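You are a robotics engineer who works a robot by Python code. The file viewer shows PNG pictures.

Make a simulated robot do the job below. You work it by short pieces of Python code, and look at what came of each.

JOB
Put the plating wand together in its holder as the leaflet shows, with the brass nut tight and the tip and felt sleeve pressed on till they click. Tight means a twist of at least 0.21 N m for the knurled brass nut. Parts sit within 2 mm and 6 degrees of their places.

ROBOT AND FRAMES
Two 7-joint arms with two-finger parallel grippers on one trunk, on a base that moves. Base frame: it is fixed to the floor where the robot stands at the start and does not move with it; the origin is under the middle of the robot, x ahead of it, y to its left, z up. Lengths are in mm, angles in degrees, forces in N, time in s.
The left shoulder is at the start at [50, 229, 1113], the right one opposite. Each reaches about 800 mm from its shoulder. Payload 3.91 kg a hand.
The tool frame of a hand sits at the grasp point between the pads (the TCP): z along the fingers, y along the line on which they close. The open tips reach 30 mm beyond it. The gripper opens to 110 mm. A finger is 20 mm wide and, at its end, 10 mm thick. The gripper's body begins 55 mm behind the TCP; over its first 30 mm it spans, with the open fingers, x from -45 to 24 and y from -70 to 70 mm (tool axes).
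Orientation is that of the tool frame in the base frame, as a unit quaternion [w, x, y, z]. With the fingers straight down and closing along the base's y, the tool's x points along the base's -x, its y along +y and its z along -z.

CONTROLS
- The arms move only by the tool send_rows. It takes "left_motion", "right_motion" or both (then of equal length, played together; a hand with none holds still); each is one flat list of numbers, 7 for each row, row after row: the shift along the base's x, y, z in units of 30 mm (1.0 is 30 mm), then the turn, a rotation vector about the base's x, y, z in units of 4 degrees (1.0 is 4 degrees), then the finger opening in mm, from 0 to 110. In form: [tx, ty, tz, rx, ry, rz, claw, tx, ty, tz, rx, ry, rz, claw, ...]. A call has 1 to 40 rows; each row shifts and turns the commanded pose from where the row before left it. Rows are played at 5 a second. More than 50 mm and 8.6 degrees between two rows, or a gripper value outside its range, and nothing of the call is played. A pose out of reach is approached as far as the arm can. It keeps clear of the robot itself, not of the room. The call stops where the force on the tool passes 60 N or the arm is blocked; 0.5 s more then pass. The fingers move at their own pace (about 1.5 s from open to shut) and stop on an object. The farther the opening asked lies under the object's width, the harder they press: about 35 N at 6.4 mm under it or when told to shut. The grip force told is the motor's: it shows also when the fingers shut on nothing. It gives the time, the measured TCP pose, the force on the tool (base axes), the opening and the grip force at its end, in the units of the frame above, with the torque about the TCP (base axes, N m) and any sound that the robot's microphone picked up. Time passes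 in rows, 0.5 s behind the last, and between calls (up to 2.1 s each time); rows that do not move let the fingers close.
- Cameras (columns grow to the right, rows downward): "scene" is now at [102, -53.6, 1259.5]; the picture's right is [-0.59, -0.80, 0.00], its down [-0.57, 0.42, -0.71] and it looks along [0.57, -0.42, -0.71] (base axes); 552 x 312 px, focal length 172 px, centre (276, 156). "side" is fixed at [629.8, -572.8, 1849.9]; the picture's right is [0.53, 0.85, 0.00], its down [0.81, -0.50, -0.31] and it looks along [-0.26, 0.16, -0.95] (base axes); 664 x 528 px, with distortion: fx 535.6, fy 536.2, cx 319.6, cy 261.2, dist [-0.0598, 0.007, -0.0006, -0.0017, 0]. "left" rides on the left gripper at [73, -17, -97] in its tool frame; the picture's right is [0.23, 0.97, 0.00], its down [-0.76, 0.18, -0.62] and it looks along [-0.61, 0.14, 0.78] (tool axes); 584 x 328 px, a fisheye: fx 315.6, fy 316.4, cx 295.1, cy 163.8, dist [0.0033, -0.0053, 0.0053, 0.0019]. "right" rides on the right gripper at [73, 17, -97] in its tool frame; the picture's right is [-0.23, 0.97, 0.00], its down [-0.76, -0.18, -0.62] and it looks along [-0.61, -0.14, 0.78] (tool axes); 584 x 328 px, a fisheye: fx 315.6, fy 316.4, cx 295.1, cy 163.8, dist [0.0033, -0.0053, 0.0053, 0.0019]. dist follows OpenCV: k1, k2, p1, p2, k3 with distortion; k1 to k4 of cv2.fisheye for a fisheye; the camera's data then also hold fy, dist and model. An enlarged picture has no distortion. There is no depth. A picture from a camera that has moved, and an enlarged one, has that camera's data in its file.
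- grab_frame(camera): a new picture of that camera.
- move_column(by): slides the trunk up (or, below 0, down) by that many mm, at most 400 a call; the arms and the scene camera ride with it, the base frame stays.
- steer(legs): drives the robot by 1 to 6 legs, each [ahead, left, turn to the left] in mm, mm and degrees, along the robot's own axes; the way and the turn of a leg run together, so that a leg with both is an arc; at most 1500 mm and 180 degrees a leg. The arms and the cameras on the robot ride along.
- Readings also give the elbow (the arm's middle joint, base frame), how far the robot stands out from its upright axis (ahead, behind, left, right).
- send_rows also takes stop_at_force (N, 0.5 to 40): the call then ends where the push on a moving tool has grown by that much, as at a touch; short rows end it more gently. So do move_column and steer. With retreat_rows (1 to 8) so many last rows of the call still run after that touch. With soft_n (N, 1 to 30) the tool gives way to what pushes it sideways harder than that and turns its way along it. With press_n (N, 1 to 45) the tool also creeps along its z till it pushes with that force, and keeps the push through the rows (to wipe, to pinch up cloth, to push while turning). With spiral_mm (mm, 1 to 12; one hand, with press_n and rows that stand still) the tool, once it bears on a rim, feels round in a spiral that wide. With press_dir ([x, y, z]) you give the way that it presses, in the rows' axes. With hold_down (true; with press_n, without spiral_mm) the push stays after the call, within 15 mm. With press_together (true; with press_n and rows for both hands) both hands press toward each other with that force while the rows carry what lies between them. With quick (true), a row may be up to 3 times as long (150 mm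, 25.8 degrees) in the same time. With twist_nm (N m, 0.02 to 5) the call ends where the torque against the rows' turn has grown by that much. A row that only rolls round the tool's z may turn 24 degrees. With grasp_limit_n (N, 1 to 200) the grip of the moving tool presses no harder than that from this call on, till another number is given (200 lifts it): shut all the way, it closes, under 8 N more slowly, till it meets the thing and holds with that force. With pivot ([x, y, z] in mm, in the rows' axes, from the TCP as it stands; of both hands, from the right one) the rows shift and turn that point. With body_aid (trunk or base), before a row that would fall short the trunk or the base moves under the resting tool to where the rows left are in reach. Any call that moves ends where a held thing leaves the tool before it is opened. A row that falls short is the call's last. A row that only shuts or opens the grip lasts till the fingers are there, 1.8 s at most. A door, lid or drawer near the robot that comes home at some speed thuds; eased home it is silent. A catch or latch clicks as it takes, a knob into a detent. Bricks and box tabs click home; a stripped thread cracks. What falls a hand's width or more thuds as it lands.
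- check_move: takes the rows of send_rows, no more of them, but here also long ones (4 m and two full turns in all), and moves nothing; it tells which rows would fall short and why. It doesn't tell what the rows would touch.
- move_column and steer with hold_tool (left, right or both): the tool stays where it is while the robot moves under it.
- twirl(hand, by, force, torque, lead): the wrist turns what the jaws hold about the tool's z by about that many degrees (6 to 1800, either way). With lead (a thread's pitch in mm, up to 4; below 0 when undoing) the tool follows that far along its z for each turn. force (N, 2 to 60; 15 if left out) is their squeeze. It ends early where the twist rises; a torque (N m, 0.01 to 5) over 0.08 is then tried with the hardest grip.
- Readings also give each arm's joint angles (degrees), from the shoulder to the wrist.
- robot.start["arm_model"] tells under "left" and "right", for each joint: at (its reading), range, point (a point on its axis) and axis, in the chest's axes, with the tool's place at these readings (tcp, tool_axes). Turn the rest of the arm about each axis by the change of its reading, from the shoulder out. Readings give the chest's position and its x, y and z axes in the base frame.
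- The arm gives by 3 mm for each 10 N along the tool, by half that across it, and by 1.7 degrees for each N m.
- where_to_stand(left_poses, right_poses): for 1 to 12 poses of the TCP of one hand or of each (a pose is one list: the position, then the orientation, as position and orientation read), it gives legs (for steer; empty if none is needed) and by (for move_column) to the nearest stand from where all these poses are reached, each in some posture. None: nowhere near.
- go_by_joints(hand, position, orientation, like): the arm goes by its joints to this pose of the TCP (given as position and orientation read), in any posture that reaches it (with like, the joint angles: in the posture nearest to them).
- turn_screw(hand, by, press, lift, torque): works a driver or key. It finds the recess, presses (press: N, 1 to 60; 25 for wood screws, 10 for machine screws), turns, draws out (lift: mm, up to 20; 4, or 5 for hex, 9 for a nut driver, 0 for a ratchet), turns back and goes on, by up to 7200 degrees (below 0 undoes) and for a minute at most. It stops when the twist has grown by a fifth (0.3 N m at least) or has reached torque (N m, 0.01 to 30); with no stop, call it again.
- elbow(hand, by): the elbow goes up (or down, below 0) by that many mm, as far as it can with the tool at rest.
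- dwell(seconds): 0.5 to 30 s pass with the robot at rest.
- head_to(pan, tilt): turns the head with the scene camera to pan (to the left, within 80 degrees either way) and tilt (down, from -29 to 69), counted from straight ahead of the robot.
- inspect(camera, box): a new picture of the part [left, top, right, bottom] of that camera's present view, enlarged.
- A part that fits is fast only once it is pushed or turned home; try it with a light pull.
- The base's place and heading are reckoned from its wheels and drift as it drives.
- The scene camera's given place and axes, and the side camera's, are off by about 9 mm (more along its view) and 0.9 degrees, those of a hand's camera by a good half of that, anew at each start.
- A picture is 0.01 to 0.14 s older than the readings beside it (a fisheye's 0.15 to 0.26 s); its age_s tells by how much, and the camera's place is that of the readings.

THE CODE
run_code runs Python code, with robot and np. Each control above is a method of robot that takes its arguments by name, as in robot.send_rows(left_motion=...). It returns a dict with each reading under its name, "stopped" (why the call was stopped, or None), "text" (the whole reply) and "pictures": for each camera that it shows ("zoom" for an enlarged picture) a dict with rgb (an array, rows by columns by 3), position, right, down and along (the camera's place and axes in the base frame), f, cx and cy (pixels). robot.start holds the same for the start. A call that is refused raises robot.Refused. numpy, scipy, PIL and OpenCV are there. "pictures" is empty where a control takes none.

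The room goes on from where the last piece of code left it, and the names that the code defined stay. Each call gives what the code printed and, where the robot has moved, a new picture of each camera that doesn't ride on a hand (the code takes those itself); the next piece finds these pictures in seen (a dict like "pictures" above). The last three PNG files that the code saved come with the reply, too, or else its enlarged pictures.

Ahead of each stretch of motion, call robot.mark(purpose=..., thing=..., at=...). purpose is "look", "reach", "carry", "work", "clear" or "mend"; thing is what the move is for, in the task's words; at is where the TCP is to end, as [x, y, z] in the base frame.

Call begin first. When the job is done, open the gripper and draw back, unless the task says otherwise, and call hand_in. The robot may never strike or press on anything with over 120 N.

Request:
begin()

```text
The code runs in /workdir/runs/start0.
clock: 0.0
left_position: [411.0, -68.2, 1052.9]
left_orientation: [0.0, 0.0, 1.0, 0.0]
left_force: [-0.4, -0.2, -0.5]
left_wrist_torque: [-0.01, 0.0, 0.03]
left_gripper_width: 110.0
left_grasp_force: 0.0
left_joint angles: [99.6, 1.7, -77.6, 82.6, -81.9, 103.7, -97.1]
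left_elbow: [354.4, 220.0, 1167.5]
right_position: [283.4, -304.2, 1101.1]
right_orientation: [-0.001, 0.002, 1.0, 0.001]
right_force: [-0.2, -0.1, 0.6]
right_wrist_torque: [-0.01, 0.04, 0.0]
right_gripper_width: 110.0
right_grasp_force: 0.1
right_joint angles: [-2.6, 112.1, 33.0, 128.0, -54.0, 97.7, -132.3]
right_elbow: [73.7, -513.3, 1240.6]
trunk travel left (down, up): [-333.0, 170.0]
robot x, y, heading: [0.6, 0.7, -0.2]
stands out: [456.0, 295.0, 295.0, 584.0]
chest position: [-0.9, 0.5, 1113.4]
chest axes: [[1.0, 0.0, 0.0], [0.0, 1.0, 0.0], [0.0, 0.0, 1.0]]
head pan, tilt: [-36.4, 44.9]
at 0 s; pictures: scene, side
```

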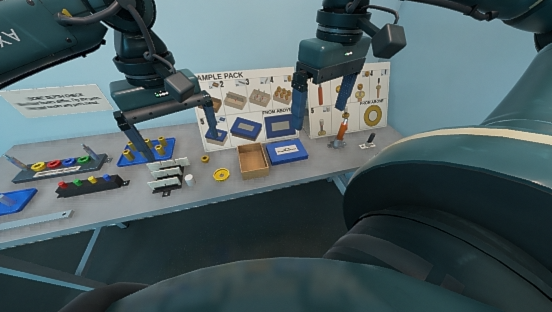

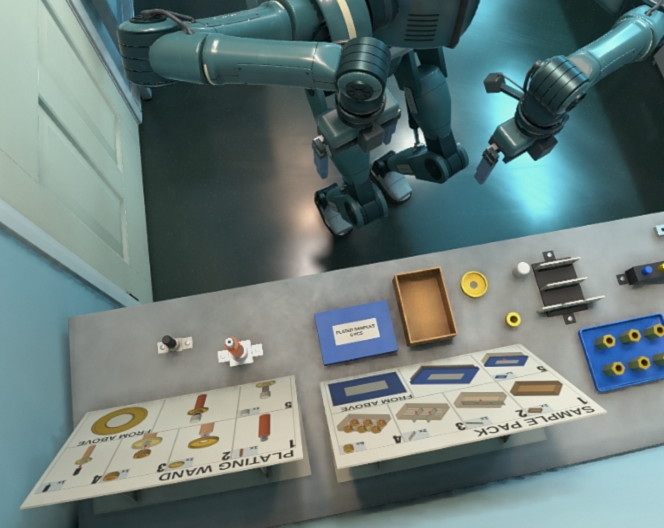

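```python
from PIL import Image
import cv2, json
print(robot.start.keys())
for k,v in robot.start['pictures'].items():
    print(k,{a:b for a,b in v.items() if a!='rgb'})
def save(p,name,rot=False):
    im=Image.fromarray(p['rgb'].astype(np.uint8))
    if rot: im=im.rotate(180)
    im.save(name)
r=robot.inspect(camera='side',box=[10,360,320,520]); save(r['pictures']['zoom'],'a.png',True)
r=robot.inspect(camera='side',box=[140,310,280,390]); save(r['pictures']['zoom'],'b.png')
r=robot.inspect(camera='scene',box=[295,55,405,165]); save(r['pictures']['zoom'],'c.png')
print(r['text'])
```

```text
dict_keys(['stopped', 'text', 'clock', 'left_position', 'left_orientation', 'left_force', 'left_wrist_torque', 'left_gripper_width', 'left_grasp_force', 'left_joint angles', 'left_elbow', 'right_position', 'right_orientation', 'right_force', 'right_wrist_torque', 'right_gripper_width', 'right_grasp_force', 'right_joint angles', 'right_elbow', 'trunk travel left (down, up)', 'robot x, y, heading', 'stands out', 'chest position', 'chest axes', 'head pan, tilt', 'pictures', 'arm_model'])
scene {'position': array([ 102. ,  -53.6, 1259.5]), 'right': array([-0.5934, -0.8049,  0.    ]), 'down': array([-0.5686,  0.4191, -0.7078]), 'along': array([ 0.5698, -0.42  , -0.7064]), 'f': 172.2, 'cx': 276.0, 'cy': 156.0, 'age_s': 0.047}
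right {'position': array([ 212.2, -286. , 1197.9]), 'right': array([ 0.2287,  0.9735, -0.001 ]), 'down': array([ 0.7604, -0.178 ,  0.6246]), 'along': array([ 0.6077, -0.1436, -0.7811]), 'f': 315.6, 'cx': 295.1, 'cy': 163.8, 'fy': 316.4, 'dist': array([ 0.0033, -0.0053,  0.0053,  0.0019]), 'model': 'fisheye', 'age_s': 0.193}
left {'position': array([ 338.1,  -82.7, 1150. ]), 'right': array([-2.252e-01,  9.743e-01, -5.000e-04]), 'down': array([0.7627, 0.1766, 0.6222]), 'along': array([ 0.6063,  0.1397, -0.7829]), 'f': 315.6, 'cx': 295.1, 'cy': 163.8, 'fy': 316.4, 'dist': array([ 0.0033, -0.0053,  0.0053,  0.0019]), 'model': 'fisheye', 'age_s': 0.179}
side {'position': array([ 629.8, -572.8, 1849.9]), 'right': array([0.5258, 0.8506, 0.    ]), 'down': array([ 0.8084, -0.4996, -0.3113]), 'along': array([-0.2648,  0.1636, -0.9503]), 'f': 535.6, 'cx': 319.6, 'cy': 261.2, 'fy': 536.2, 'dist': array([-0.0598,  0.007 , -0.0006, -0.0017,  0.    ]), 'model': 'radial', 'age_s': 0.038}
2.84 times; it has an f, cx and cy of its own
at 0 s; pictures: a.png, b.png, c.png
```

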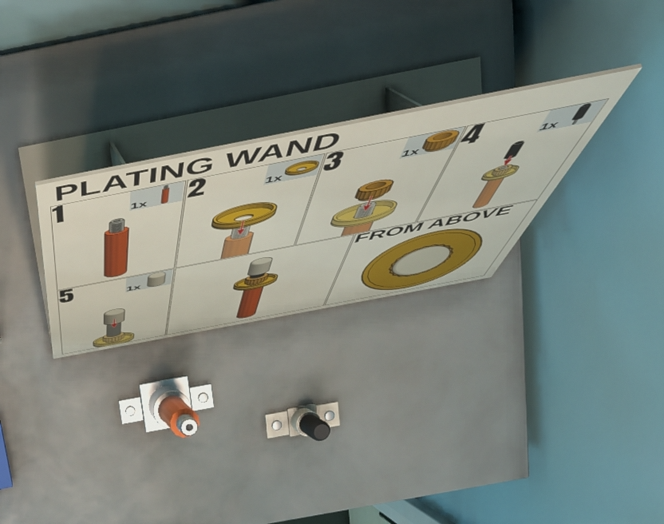

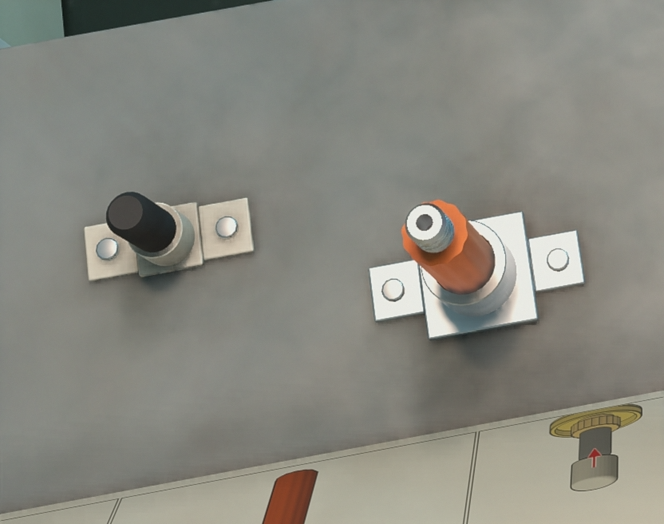

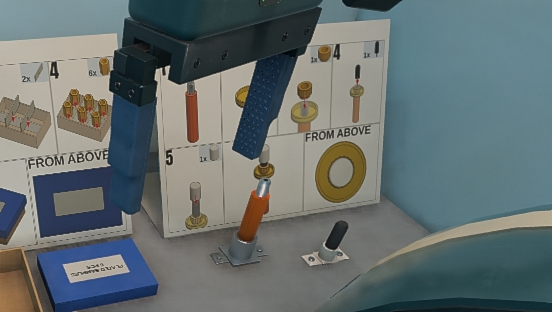

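```python
def zoom(cam,box,name=None,rot=False):
    r=robot.inspect(camera=cam,box=[int(b) for b in box]); p=r['pictures']['zoom']
    if name: save(p,name,rot)
    return p
def montage(ps,name,cols=2,rot=False):
    ims=[Image.fromarray(p['rgb'].astype(np.uint8)) if isinstance(p,dict) else Image.fromarray(p) for p in ps]
    if rot: ims=[i.rotate(180) for i in ims]
    w=max(i.width for i in ims);h=max(i.height for i in ims)
    rows=(len(ims)+cols-1)//cols
    M=Image.new('RGB',(w*cols,h*rows))
    for k,i in enumerate(ims): M.paste(i,((k%cols)*w,(k//cols)*h))
    M.save(name)
ps=[zoom('side',b) for b in ([175,410,245,475],[110,420,190,485],[40,430,130,500],[170,375,300,430])]
montage(ps,'a.png',rot=True)
ps=[zoom('side',b) for b in ([455,250,540,335],[455,265,495,305],[500,305,530,335],[505,255,540,285])]
montage(ps,'b.png')
ps=[zoom('scene',b) for b in ([175,145,240,195],[320,105,385,155])]+[robot.start['pictures']['left'],robot.start['pictures']['right']]
montage(ps,'c.png')
print({a:b for a,b in ps[0].items() if a!='rgb'})
```

```text
{'position': array([ 102. ,  -53.6, 1259.5]), 'right': array([-0.5934, -0.8049,  0.    ]), 'down': array([-0.5686,  0.4191, -0.7078]), 'along': array([ 0.5698, -0.42  , -0.7064]), 'f': 1074.3, 'cx': 703.4, 'cy': 68.6, 'age_s': 0.047}
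at 0 s; pictures: a.png, b.png, c.png
```

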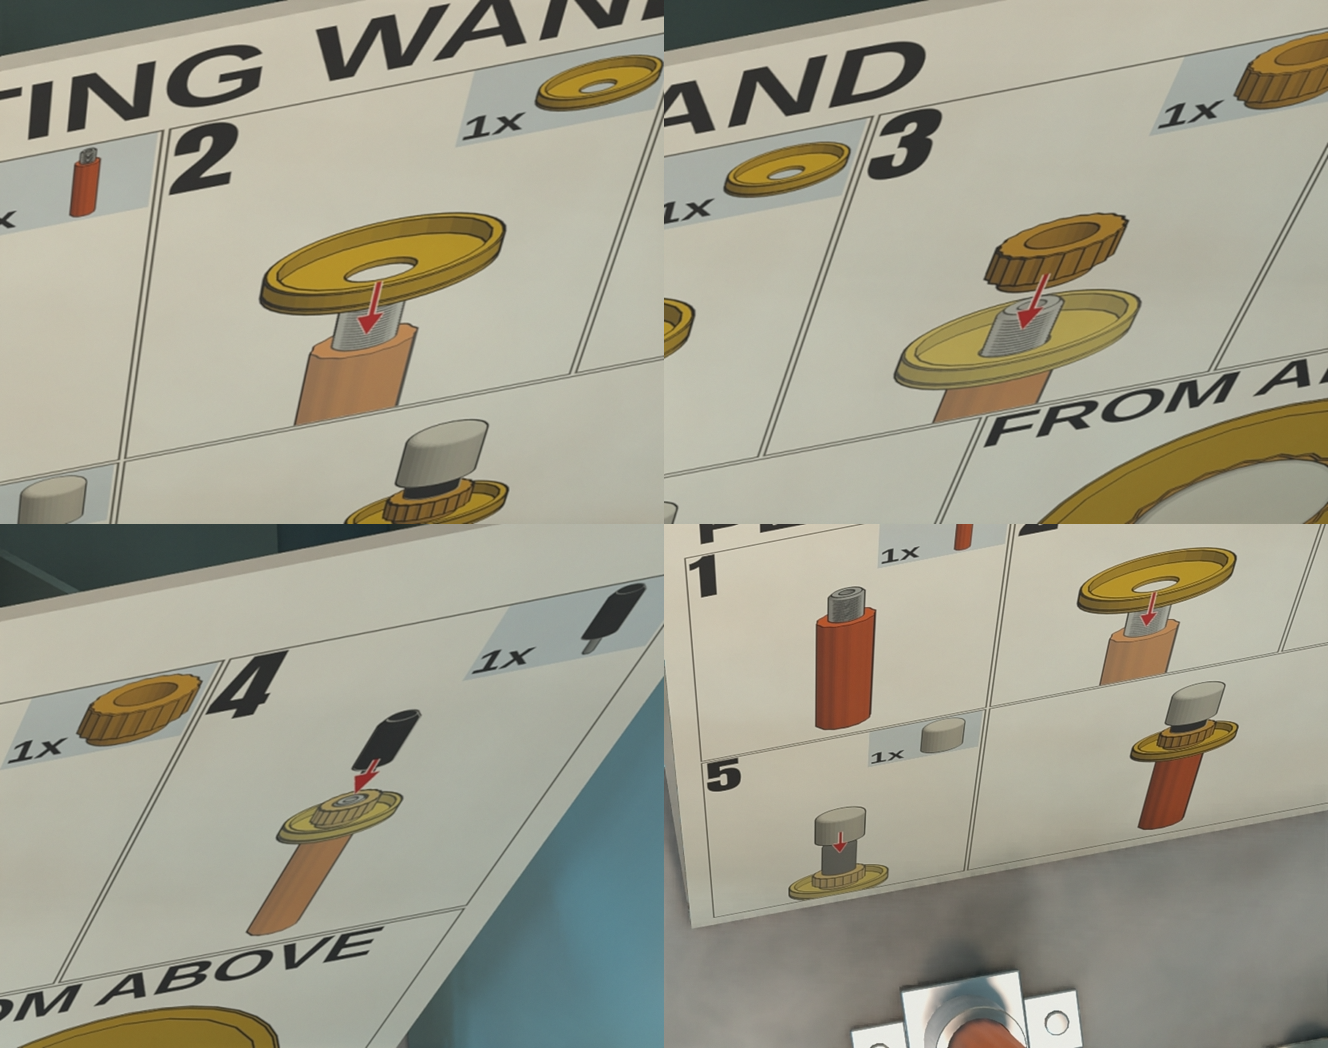

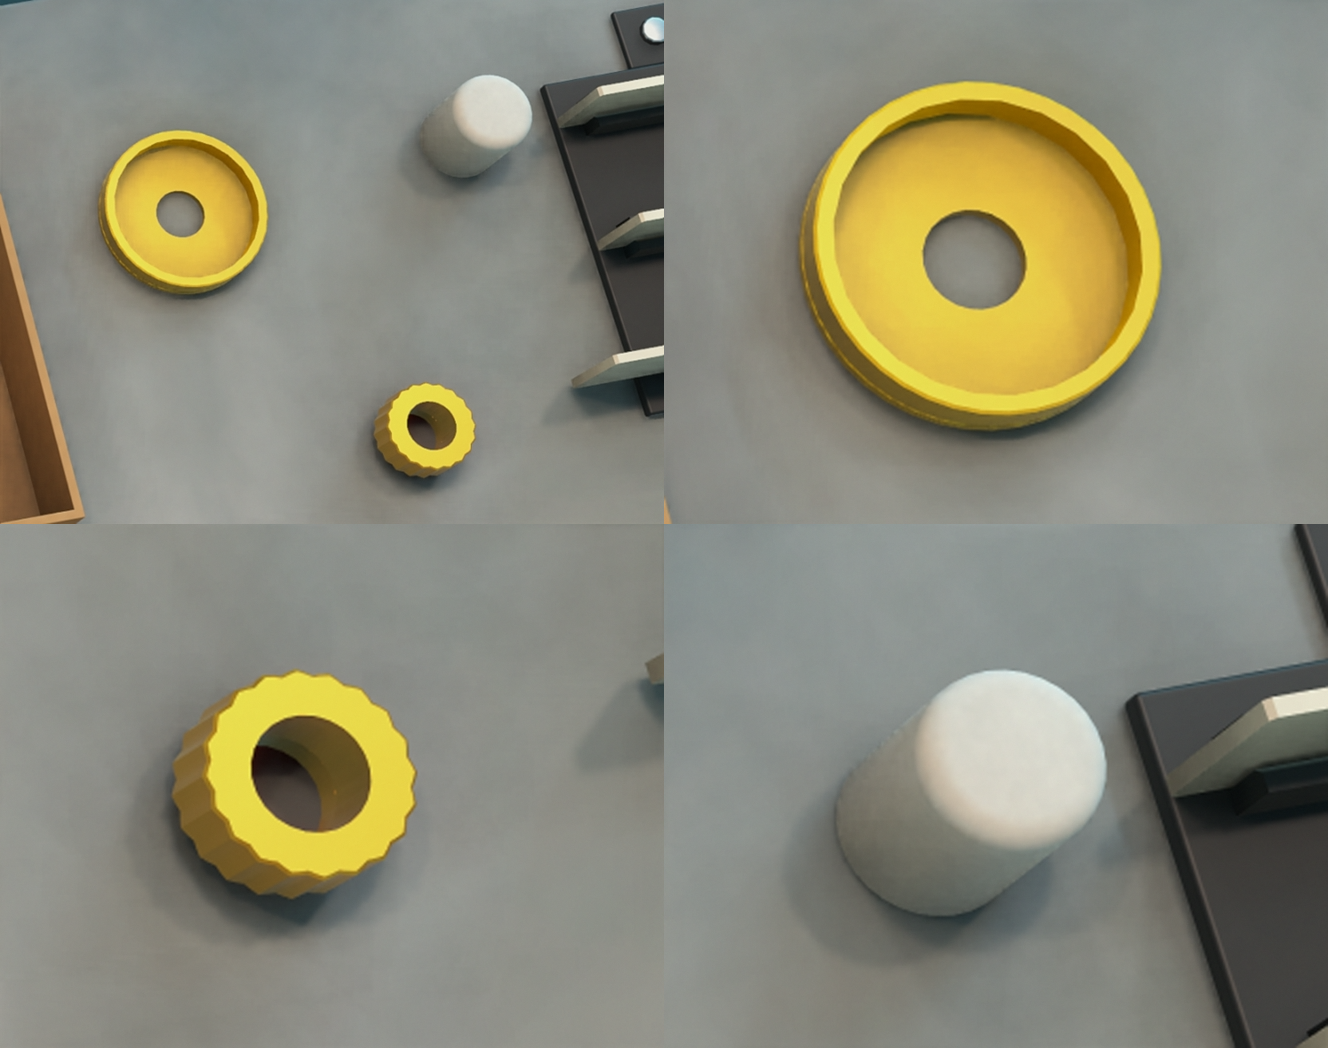

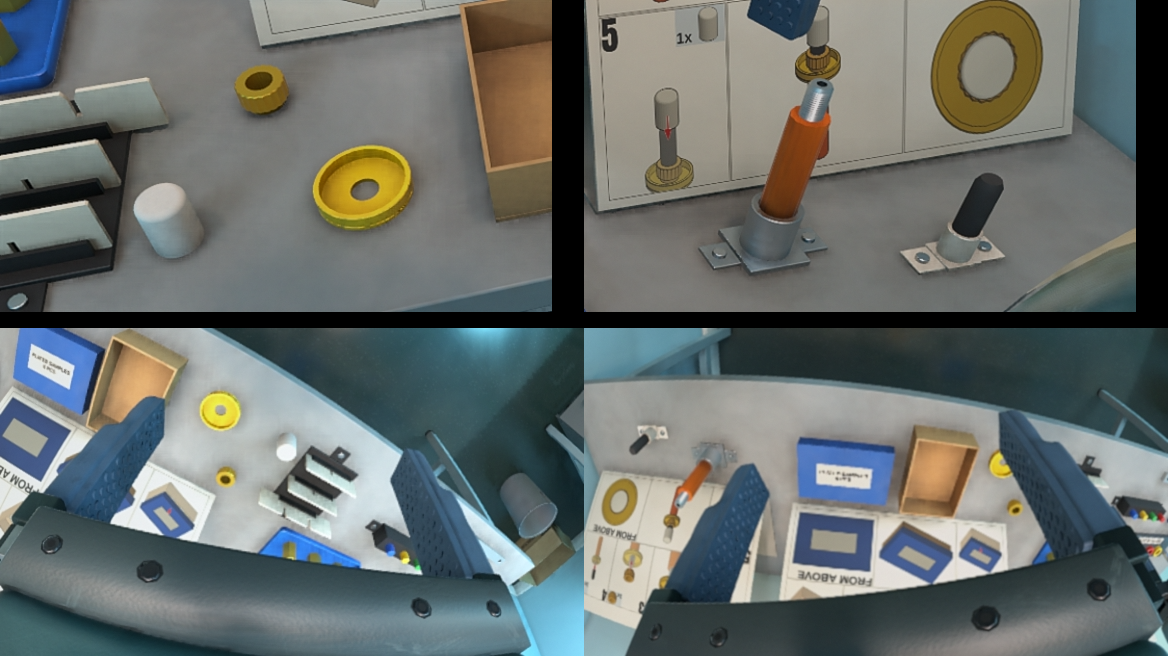

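```python
def ray(p,u,v):
    x=(u-p['cx'])/p['f']; y=(v-p['cy'])/p.get('fy',p['f'])
    if 'dist' in p and p.get('model'):
        K=np.array([[p['f'],0,p['cx']],[0,p['fy'],p['cy']],[0,0,1.]])
        pt=np.array([[[u,v]]],float)
        if p['model']=='fisheye': x,y=cv2.fisheye.undistortPoints(pt,K,np.array(p['dist'],float))[0,0]
        else: x,y=cv2.undistortPoints(pt,K,np.array(p['dist'],float))[0,0]
    d=np.array(p['along'])+x*np.array(p['right'])+y*np.array(p['down'])
    return np.array(p['position'],float),d/np.linalg.norm(d)
def proj(p,X):
    X=np.atleast_2d(X).astype(float)-p['position']
    c=np.stack([X@p['right'],X@p['down'],X@p['along']],1)
    if 'dist' in p and p.get('model'):
        K=np.array([[p['f'],0,p['cx']],[0,p['fy'],p['cy']],[0,0,1.]])
        if p['model']=='fisheye': return cv2.fisheye.projectPoints(c[None],np.zeros(3),np.zeros(3),K,np.array(p['dist'],float))[0].reshape(-1,2)
        return cv2.projectPoints(c,np.zeros(3),np.zeros(3),K,np.array(p['dist'],float))[0].reshape(-1,2)
    return np.stack([p['cx']+p['f']*c[:,0]/c[:,2],p['cy']+p.get('fy',p['f'])*c[:,1]/c[:,2]],1)
def tri(rays):
    A=np.zeros((3,3));b=np.zeros(3)
    for o,d in rays:
        M=np.eye(3)-np.outer(d,d);A+=M;b+=M@o
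    X=np.linalg.solve(A,b)
    return X,[round(float(np.linalg.norm(np.cross(X-o,d))),1) for o,d in rays]
def onz(p,u,v,z):
    o,d=ray(p,u,v); return o+d*(z-o[2])/d[2]
S=robot.start['pictures']
np.set_printoptions(precision=2,suppress=True,linewidth=150)
obs={'guard':dict(side=(474,284),scene=(221.5,175),left=(220,83)),
'nut':dict(side=(514,319),scene=(205,157.5),left=(226,151),right=(431,181)),
'sleeve':dict(side=(523,268),scene=(189,178),left=(286,125)),
'stud':dict(side=(229,342),scene=(346.5,115.5),right=(97,175)),
'tip':dict(side=(167,339.5),scene=(373.5,134),right=(50,122))}
P0={}
for k,o in obs.items():
    X,e=tri([ray(S[c],*uv) for c,uv in o.items()]);P0[k]=X;print(k,X,e)
def zat(cam,X,half,p=None):
    p=p or robot.grab_frame(camera=cam)['pictures'][cam]
    u,v=proj(p,X)[0];H,W=p['rgb'].shape[:2]
    hw=half*W/H
    box=[max(0,u-hw),max(0,v-half),min(W,u+hw),min(H,v+half)]
    return zoom(cam,[round(b) for b in box])
Z={}
for c in ['side','scene','left','right']:
    for k in P0:
        try: Z[c,k]=zat(c,P0[k]-[0,0,10 if k!='stud' else 30],{'side':22,'scene':16,'left':26,'right':28}[c],S[c])
        except Exception as e: print(c,k,e)
montage([Z['side',k] for k in P0],'a.png',3)
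montage([Z['scene',k] for k in P0],'b.png',2)
montage([Z['left',k] for k in ['guard','nut','sleeve']]+[Z['right',k] for k in ['guard','nut','stud','tip']],'c.png',2)
print(robot.start['arm_model'])
```

```text
guard [ 537.08 -135.49  761.04] [5.5, 8.3, 13.1]
nut [ 643.95 -116.09  772.71] [5.3, 9.1, 13.0, 2.4]
sleeve [568.12 -35.95 785.48] [3.9, 8.3, 11.9]
stud [ 407.33 -626.92  895.47] [0.8, 5.3, 6.1]
tip [ 322.03 -732.75  818.73] [1.4, 8.2, 9.4]
left stud -37 is not a number from 0 to 584
left tip -46 is not a number from 0 to 584
{'left': {'at': [99.61, 1.71, -77.55, 82.57, -81.87, 103.72, -97.11], 'range': [[-66.0, 170.0], [-23.0, 147.0], [-147.0, 147.0], [2.0, 144.0], [-164.0, 164.0], [-115.0, 115.0], [-172.0, 172.0]], 'point': [[50.0, 164.6, 0.0], [50.0, 229.0, 0.0], [141.7, 231.8, 15.5], [355.4, 218.7, 56.1], [386.5, 129.3, 81.6], [411.0, -67.3, 129.9], [411.0, -67.3, 74.9]], 'axis': [[0.0, -1.0, 0.0], [-0.1669, 0.0, 0.986], [-0.9855, -0.0299, -0.1668], [0.1693, -0.2154, -0.9617], [-0.1203, 0.964, -0.2371], [0.9923, 0.1238, -0.0001], [0.0, 0.0, 1.0]], 'slides': [False, False, False, False, False, False, False], 'tcp': [411.0, -67.3, -60.1], 'tool_axes': [[-1.0, 0.0, 0.0], [0.0, 1.0, 0.0], [0.0, 0.0, -1.0]]}, 'right': {'at': [-2.64, 112.14, 32.96, 127.97, -53.99, 97.74, -132.33], 'range': [[-66.0, 170.0], [-23.0, 147.0], [-147.0, 147.0], [2.0, 144.0], [-164.0, 164.0], [-115.0, 115.0], [-172.0, 172.0]], 'point': [[50.0, -164.6, 0.0], [50.0, -229.0, 0.0], [51.6, -315.1, 35.0], [72.6, -512.0, 126.0], [147.6, -453.9, 150.6], [284.0, -304.7, 178.1], [284.0, -304.7, 123.1]], 'axis': [[0.0, -1.0, 0.0], [-0.9989, 0.0, 0.0461], [0.0174, -0.9262, 0.3765], [-0.5077, 0.3163, 0.8014], [0.6683, 0.7315, 0.1347], [-0.7382, 0.6745, -0.0003], [0.0003, -0.0001, -1.0]], 'slides': [False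, False, False, False, False, False, False], 'tcp': [284.0, -304.7, -11.9], 'tool_axes': [[-1.0, 0.0016, -0.0003], [0.0016, 1.0, -0.0001], [0.0003, -0.0001, -1.0]]}}
at 0 s; pictures: a.png, b.png
```

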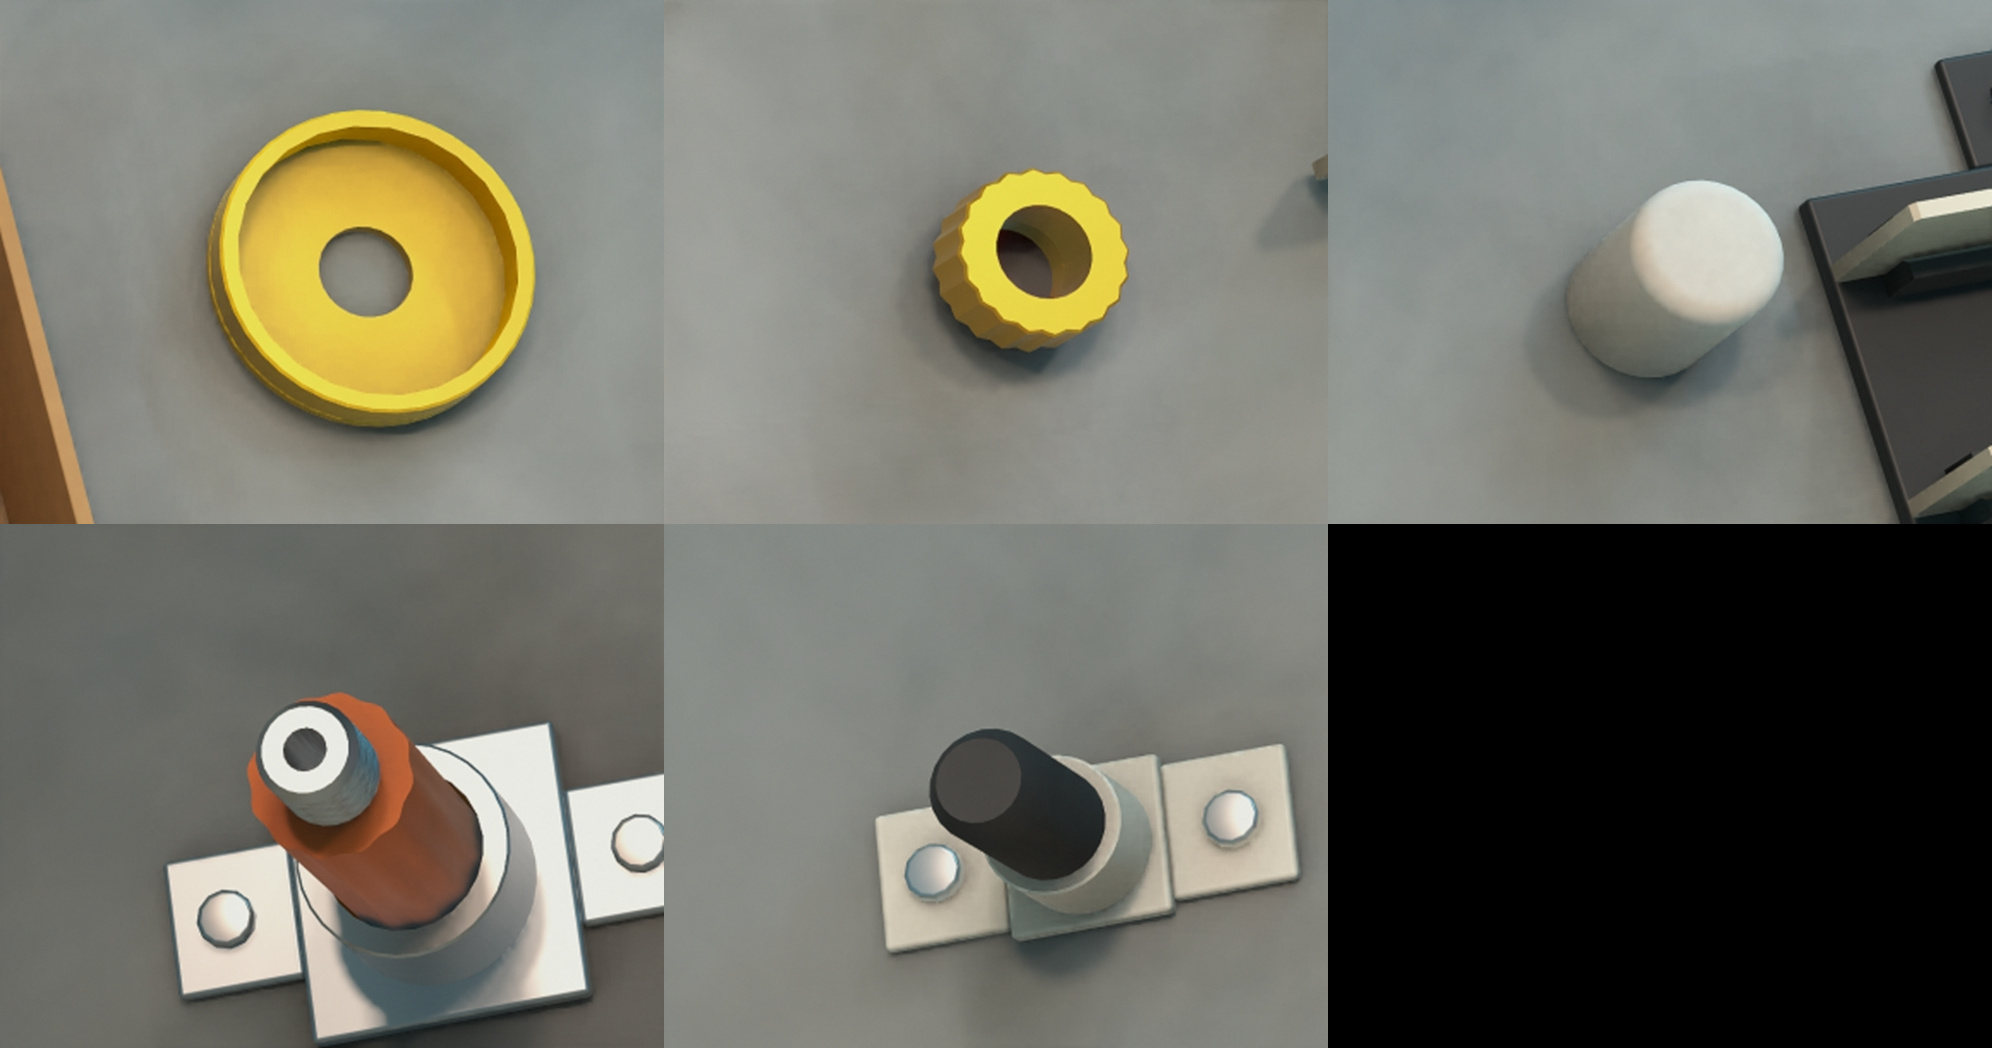

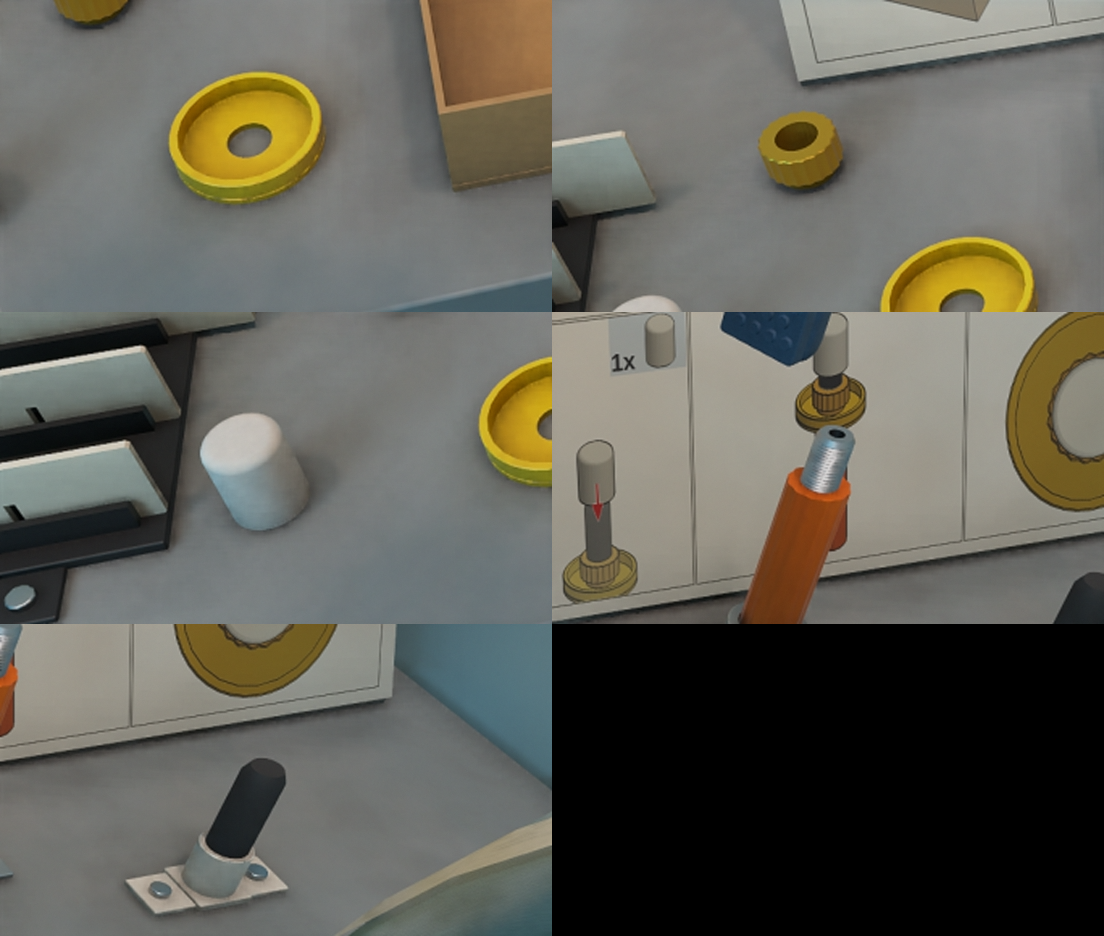

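View /workdir/runs/start0/c.png

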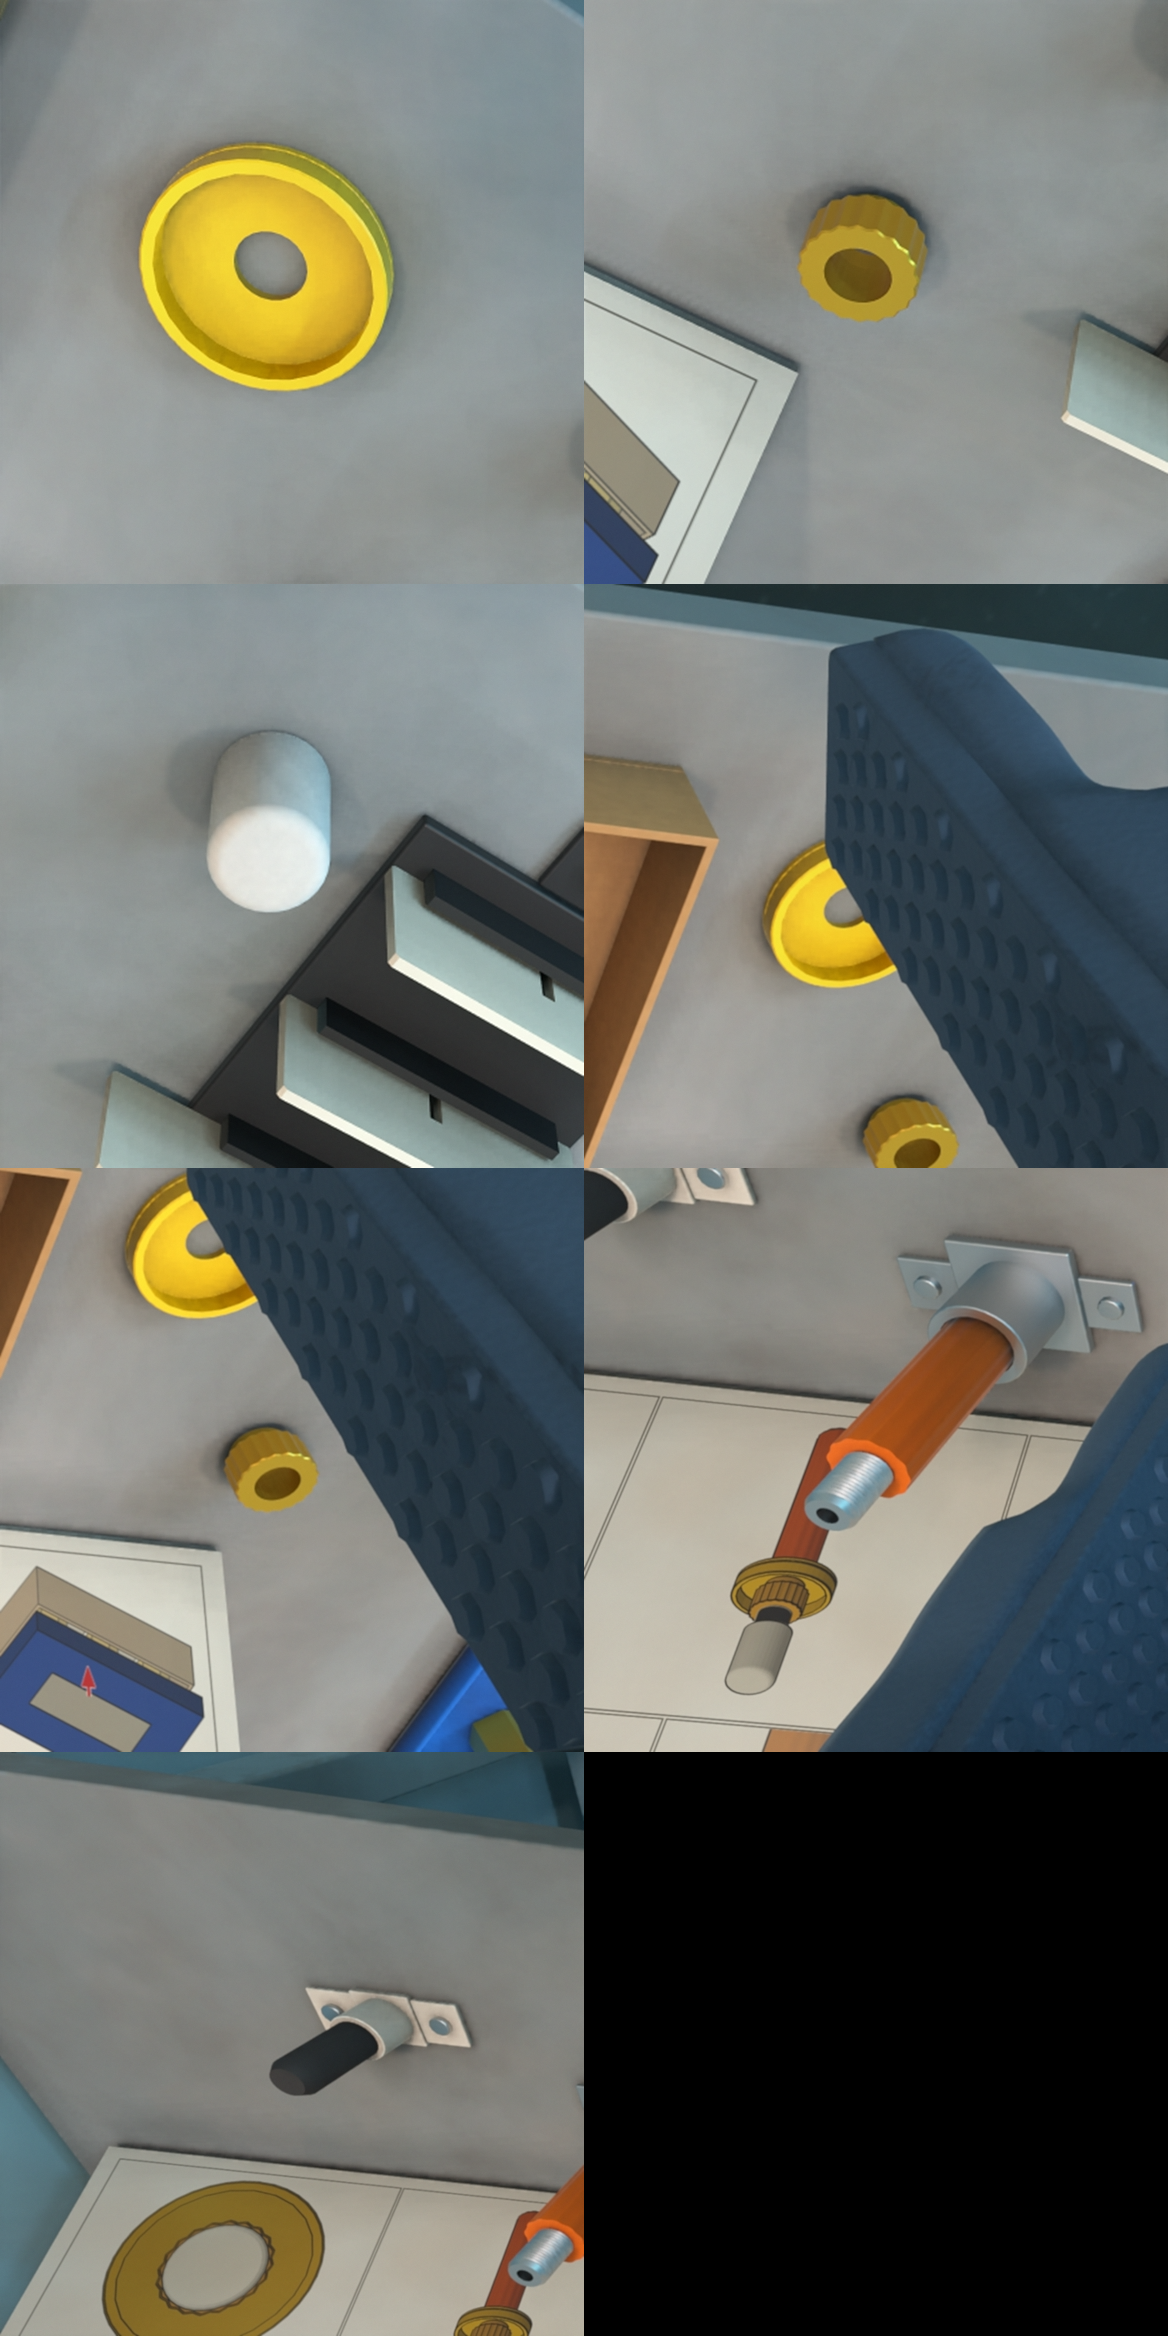

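```python
from scipy.spatial.transform import Rotation as Rot, Slerp
from scipy.optimize import least_squares
def q2R(q): return Rot.from_quat([q[1],q[2],q[3],q[0]]).as_matrix()
def R2q(R):
    q=Rot.from_matrix(R).as_quat(); return [float(q[3]),float(q[0]),float(q[1]),float(q[2])]
st=robot.start
def tag(p,cam,st):
    p['cam']=cam
    p['Rm']=q2R(st[cam+'_orientation']) if cam in('left','right') else np.eye(3)
    if cam in('left','right'): p['tcp']=np.array(st[cam+'_position'])
    return p
for (c,k),p in Z.items(): tag(p,c,st)
OBS=[]
def ob(p,name,u,v,s=1.0): OBS.append((p,name,u,v,s))
for a in [('side','guard','ghole',366,271.5),('side','guard','grim',377,261),('side','nut','nut',380.5,251.5),('side','sleeve','sleeve',382,248),('side','stud','stud',305,225),('side','stud','hs1',226,394),('side','stud','hs2',638,319),('side','tip','tip',314,256),('side','tip','ts1',268,347),('side','tip','ts2',566,293),
('scene','guard','ghole',249.5,140.5),('scene','guard','grim',246,129),('scene','nut','nut',244,136),('scene','sleeve','sleeve',240,126),('scene','stud','stud',285,122),('scene','tip','tip',265,145),('scene','tip','ts2',160,265),('scene','tip','ts1',257,248),
('left','guard','ghole',270.5,265.5),('left','guard','grim',263.5,275),('left','nut','nut',274,275),('left','sleeve','sleeve',268,280),
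('right','guard','ghole',260,323),('right','nut','nut',277,315),('right','stud','stud',243,347),('right','stud','hs1',343,119),('right','stud','hs2',526,140),('right','tip','tip',288,330),('right','tip','ts1',331,259),('right','tip','ts2',440,274)]:
    ob(Z[a[0],a[1]],*a[2:])
CAMS=['side','scene','left','right']
CAL={c:np.zeros(6) for c in CAMS}
def cor(p,cal=None):
    c=(cal or CAL)[p['cam']];Rm=p['Rm']
    D=Rot.from_rotvec(Rm@np.radians(c[3:])).as_matrix()
    q=dict(p);q['position']=p['position']+Rm@c[:3]
    for k in('right','down','along'): q[k]=D@p[k]
    return q
PT={}
def ba(extra=None):
    global CAL
    names=sorted({o[1] for o in OBS})
    for n in names:
        if n not in PT: PT[n]=tri([ray(cor(o[0]),o[2],o[3]) for o in OBS if o[1]==n])[0]
    x0=np.concatenate([CAL[c] for c in CAMS]+[PT[n] for n in names])
    def un(x): return {c:x[6*i:6*i+6] for i,c in enumerate(CAMS)},{n:x[6*len(CAMS)+3*i:6*len(CAMS)+3*i+3] for i,n in enumerate(names)}
    def f(x):
        cal,pt=un(x);r=[]
        for p,n,u,v,s in OBS:
            d=np.linalg.norm(pt[n]-p['position'])
            r+=list((proj(cor(p,cal),pt[n])[0]-[u,v])*d/p['f']/(0.4*s))
        for c in CAMS:
            k=1 if c not in('left','right') else .55
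            r+=list(cal[c][:3]/(6*k))+list(cal[c][3:]/(.55*k))
        if extra: r+=list(extra(cal,pt))
        return np.array(r)
    s=least_squares(f,x0);cal,pt=un(s.x);CAL=cal;PT.update(pt)
    print('rms',np.sqrt(np.mean(s.fun[:2*len(OBS)]**2))*.4)
    return s
ex=lambda cal,pt:[(pt['hs1'][2]-pt['hs2'][2])/.2,(pt['ts1'][2]-pt['ts2'][2])/.2,(pt['ts1'][2]-pt['hs1'][2])/.3,(pt['hs1'][2]-pt['ghole'][2]-4)/2]
s=ba(ex);print(CAL);
for k,v in PT.items(): print(k,v)
def size(p,px,X): return px*((X-p['position'])@p['along'])/p['f']
print('guard D',size(Z['side','guard'],309,PT['grim']),'hole',size(Z['side','guard'],92,PT['ghole']))
print('nut D',size(Z['side','nut'],167,PT['nut']),'hole',size(Z['side','nut'],94,PT['nut']))
print('sleeve D',size(Z['side','sleeve'],150,PT['sleeve']))
print('stud D',size(Z['side','stud'],108,PT['stud']),'flat',size(Z['side','stud'],88,PT['stud']),'hole',size(Z['side','stud'],44,PT['stud']),'handle',size(Z['side','stud'],163,PT['stud']))
print('tip D',size(Z['side','tip'],115,PT['tip']))
sd=cor(tag(S['side'],'side',st));sc=cor(tag(S['scene'],'scene',st))
zt=PT['ghole'][2]-1
for n,uv in dict(edge1=(69,317),edge2=(660,212),leafb1=(86,412),leafb2=(295,376),leaf2b=(320,382),leaf2c=(520,345)).items(): print(n,onz(sd,*uv,zt))
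print('leaf top',tri([ray(sd,22,507),ray(sc,390,62)]),tri([ray(sd,607,411),ray(sc,191,73)]))
```

```text
rms 0.23152540761434662
{'side': array([-6.11, -1.21, -0.23, -0.23,  0.17,  0.26]), 'scene': array([-4.05, -3.37,  3.27, -1.09,  0.66,  0.04]), 'left': array([-3.58,  0.95, -1.92, -0.05, -0.27, -0.08]), 'right': array([0.59, 0.46, 2.61, 0.03, 0.28, 0.04])}
ghole [ 532.12 -142.02  759.93]
grim [ 531.67 -141.89  767.28]
hs1 [ 386.46 -665.84  762.71]
hs2 [ 412.23 -599.23  762.69]
nut [ 635.87 -120.69  777.79]
sleeve [560.75 -42.87 794.06]
stud [ 399.28 -632.43  896.6 ]
tip [ 315.97 -738.86  827.41]
ts1 [ 305.68 -763.37  762.75]
ts2 [ 325.05 -714.94  762.8 ]
guard D 55.07048073197099 hole 16.49613080696091
nut D 29.088431660474466 hole 16.373129198111375
sleeve D 26.482548998940185
stud D 16.372926789076324 flat 13.340903309617747 hole 6.670451654808874 handle 24.710991357587417
tip D 18.827031367339885
edge1 [ 145.47 -905.05  758.93]
edge2 [619.88 326.47 758.93]
leafb1 [ 341.9  -953.48  758.93]
leafb2 [ 496.62 -560.61  758.93]
leaf2b [ 532.98 -523.99  758.93]
leaf2c [ 686.21 -135.15  758.93]
leaf top (array([  483.97, -1001.14,  1021.4 ]), [0.6, 0.6]) (array([ 818.67, -198.11, 1028.49]), [6.5, 6.5])
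at 0 s; pictures: none, as the robot has not moved
```

```python
R0=np.diag([-1.,1,-1])
def Ry(yaw): return Rot.from_euler('z',yaw,degrees=True).as_matrix()@R0
poses=[[532,-142,790]+R2q(Ry(-100)),[636,-121,793]+R2q(Ry(-130)),[636,-121,900]+R2q(Ry(-130)),[561,-43,800]+R2q(Ry(-111)),[399,-632,1020]+R2q(Ry(-111)),[399,-632,900]+R2q(Ry(-111)),[316,-739,835]+R2q(Ry(-150))]
print(robot.where_to_stand(right_poses=poses)['text'])
def rows_to(p0,Ra,p1,Rb,w):
    return list((np.array(p1)-p0)/30)+list(np.degrees(Rot.from_matrix(Rb@Ra.T).as_rotvec())/4)+[w]
p=np.array(st['right_position'])
print(robot.check_move(right_motion=rows_to(p,R0,[636,-121,793],Ry(-111),60),left_motion=[-2,12,0,0,0,0,110])['text'])
zs=cor(Z['side','sleeve'])
print('rack corner',onz(zs,1802-1328,207,764),'div top',onz(zs,1912-1328,210,800))
print('div top tri',tri([ray(zs,1912-1328,204),ray(cor(Z['left','sleeve']),393,957-584)]))
print('box corner',tri([ray(cor(Z['scene','guard']),438,111),ray(cor(Z['right','guard']),718-584,839-584)]))
ps=[zat('side',PT['stud']-[0,0,100],14,S['side']),zat('right',PT['stud']-[0,0,100],16,S['right']),zat('scene',PT['stud']-[0,0,100],8,S['scene']),zoom('scene',[150,170,400,312])]
montage(ps,'a.png')
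```

```text
legs: [[75.0, -75.0, 0.0], [0.0, 0.0, 15.0]]
by: 0.0
right hand would fall short: row 1 (row 1: joint 1, 2 at its end (1 is at the shoulder); short by 192.0 mm and 42.0 degrees; another posture of the arm reaches the last pose; with body_aid the robot looks for a place from which the rows are in reach)
rack corner [561.53  -8.88 764.  ] div top [574.09 -11.58 800.  ]
div top tri (array([573.24, -11.89, 801.57]), [0.2, 0.2])
box corner (array([ 466.65, -193.64,  805.13]), [0.5, 0.5])
at 0 s; pictures: scene, side, a.png
```

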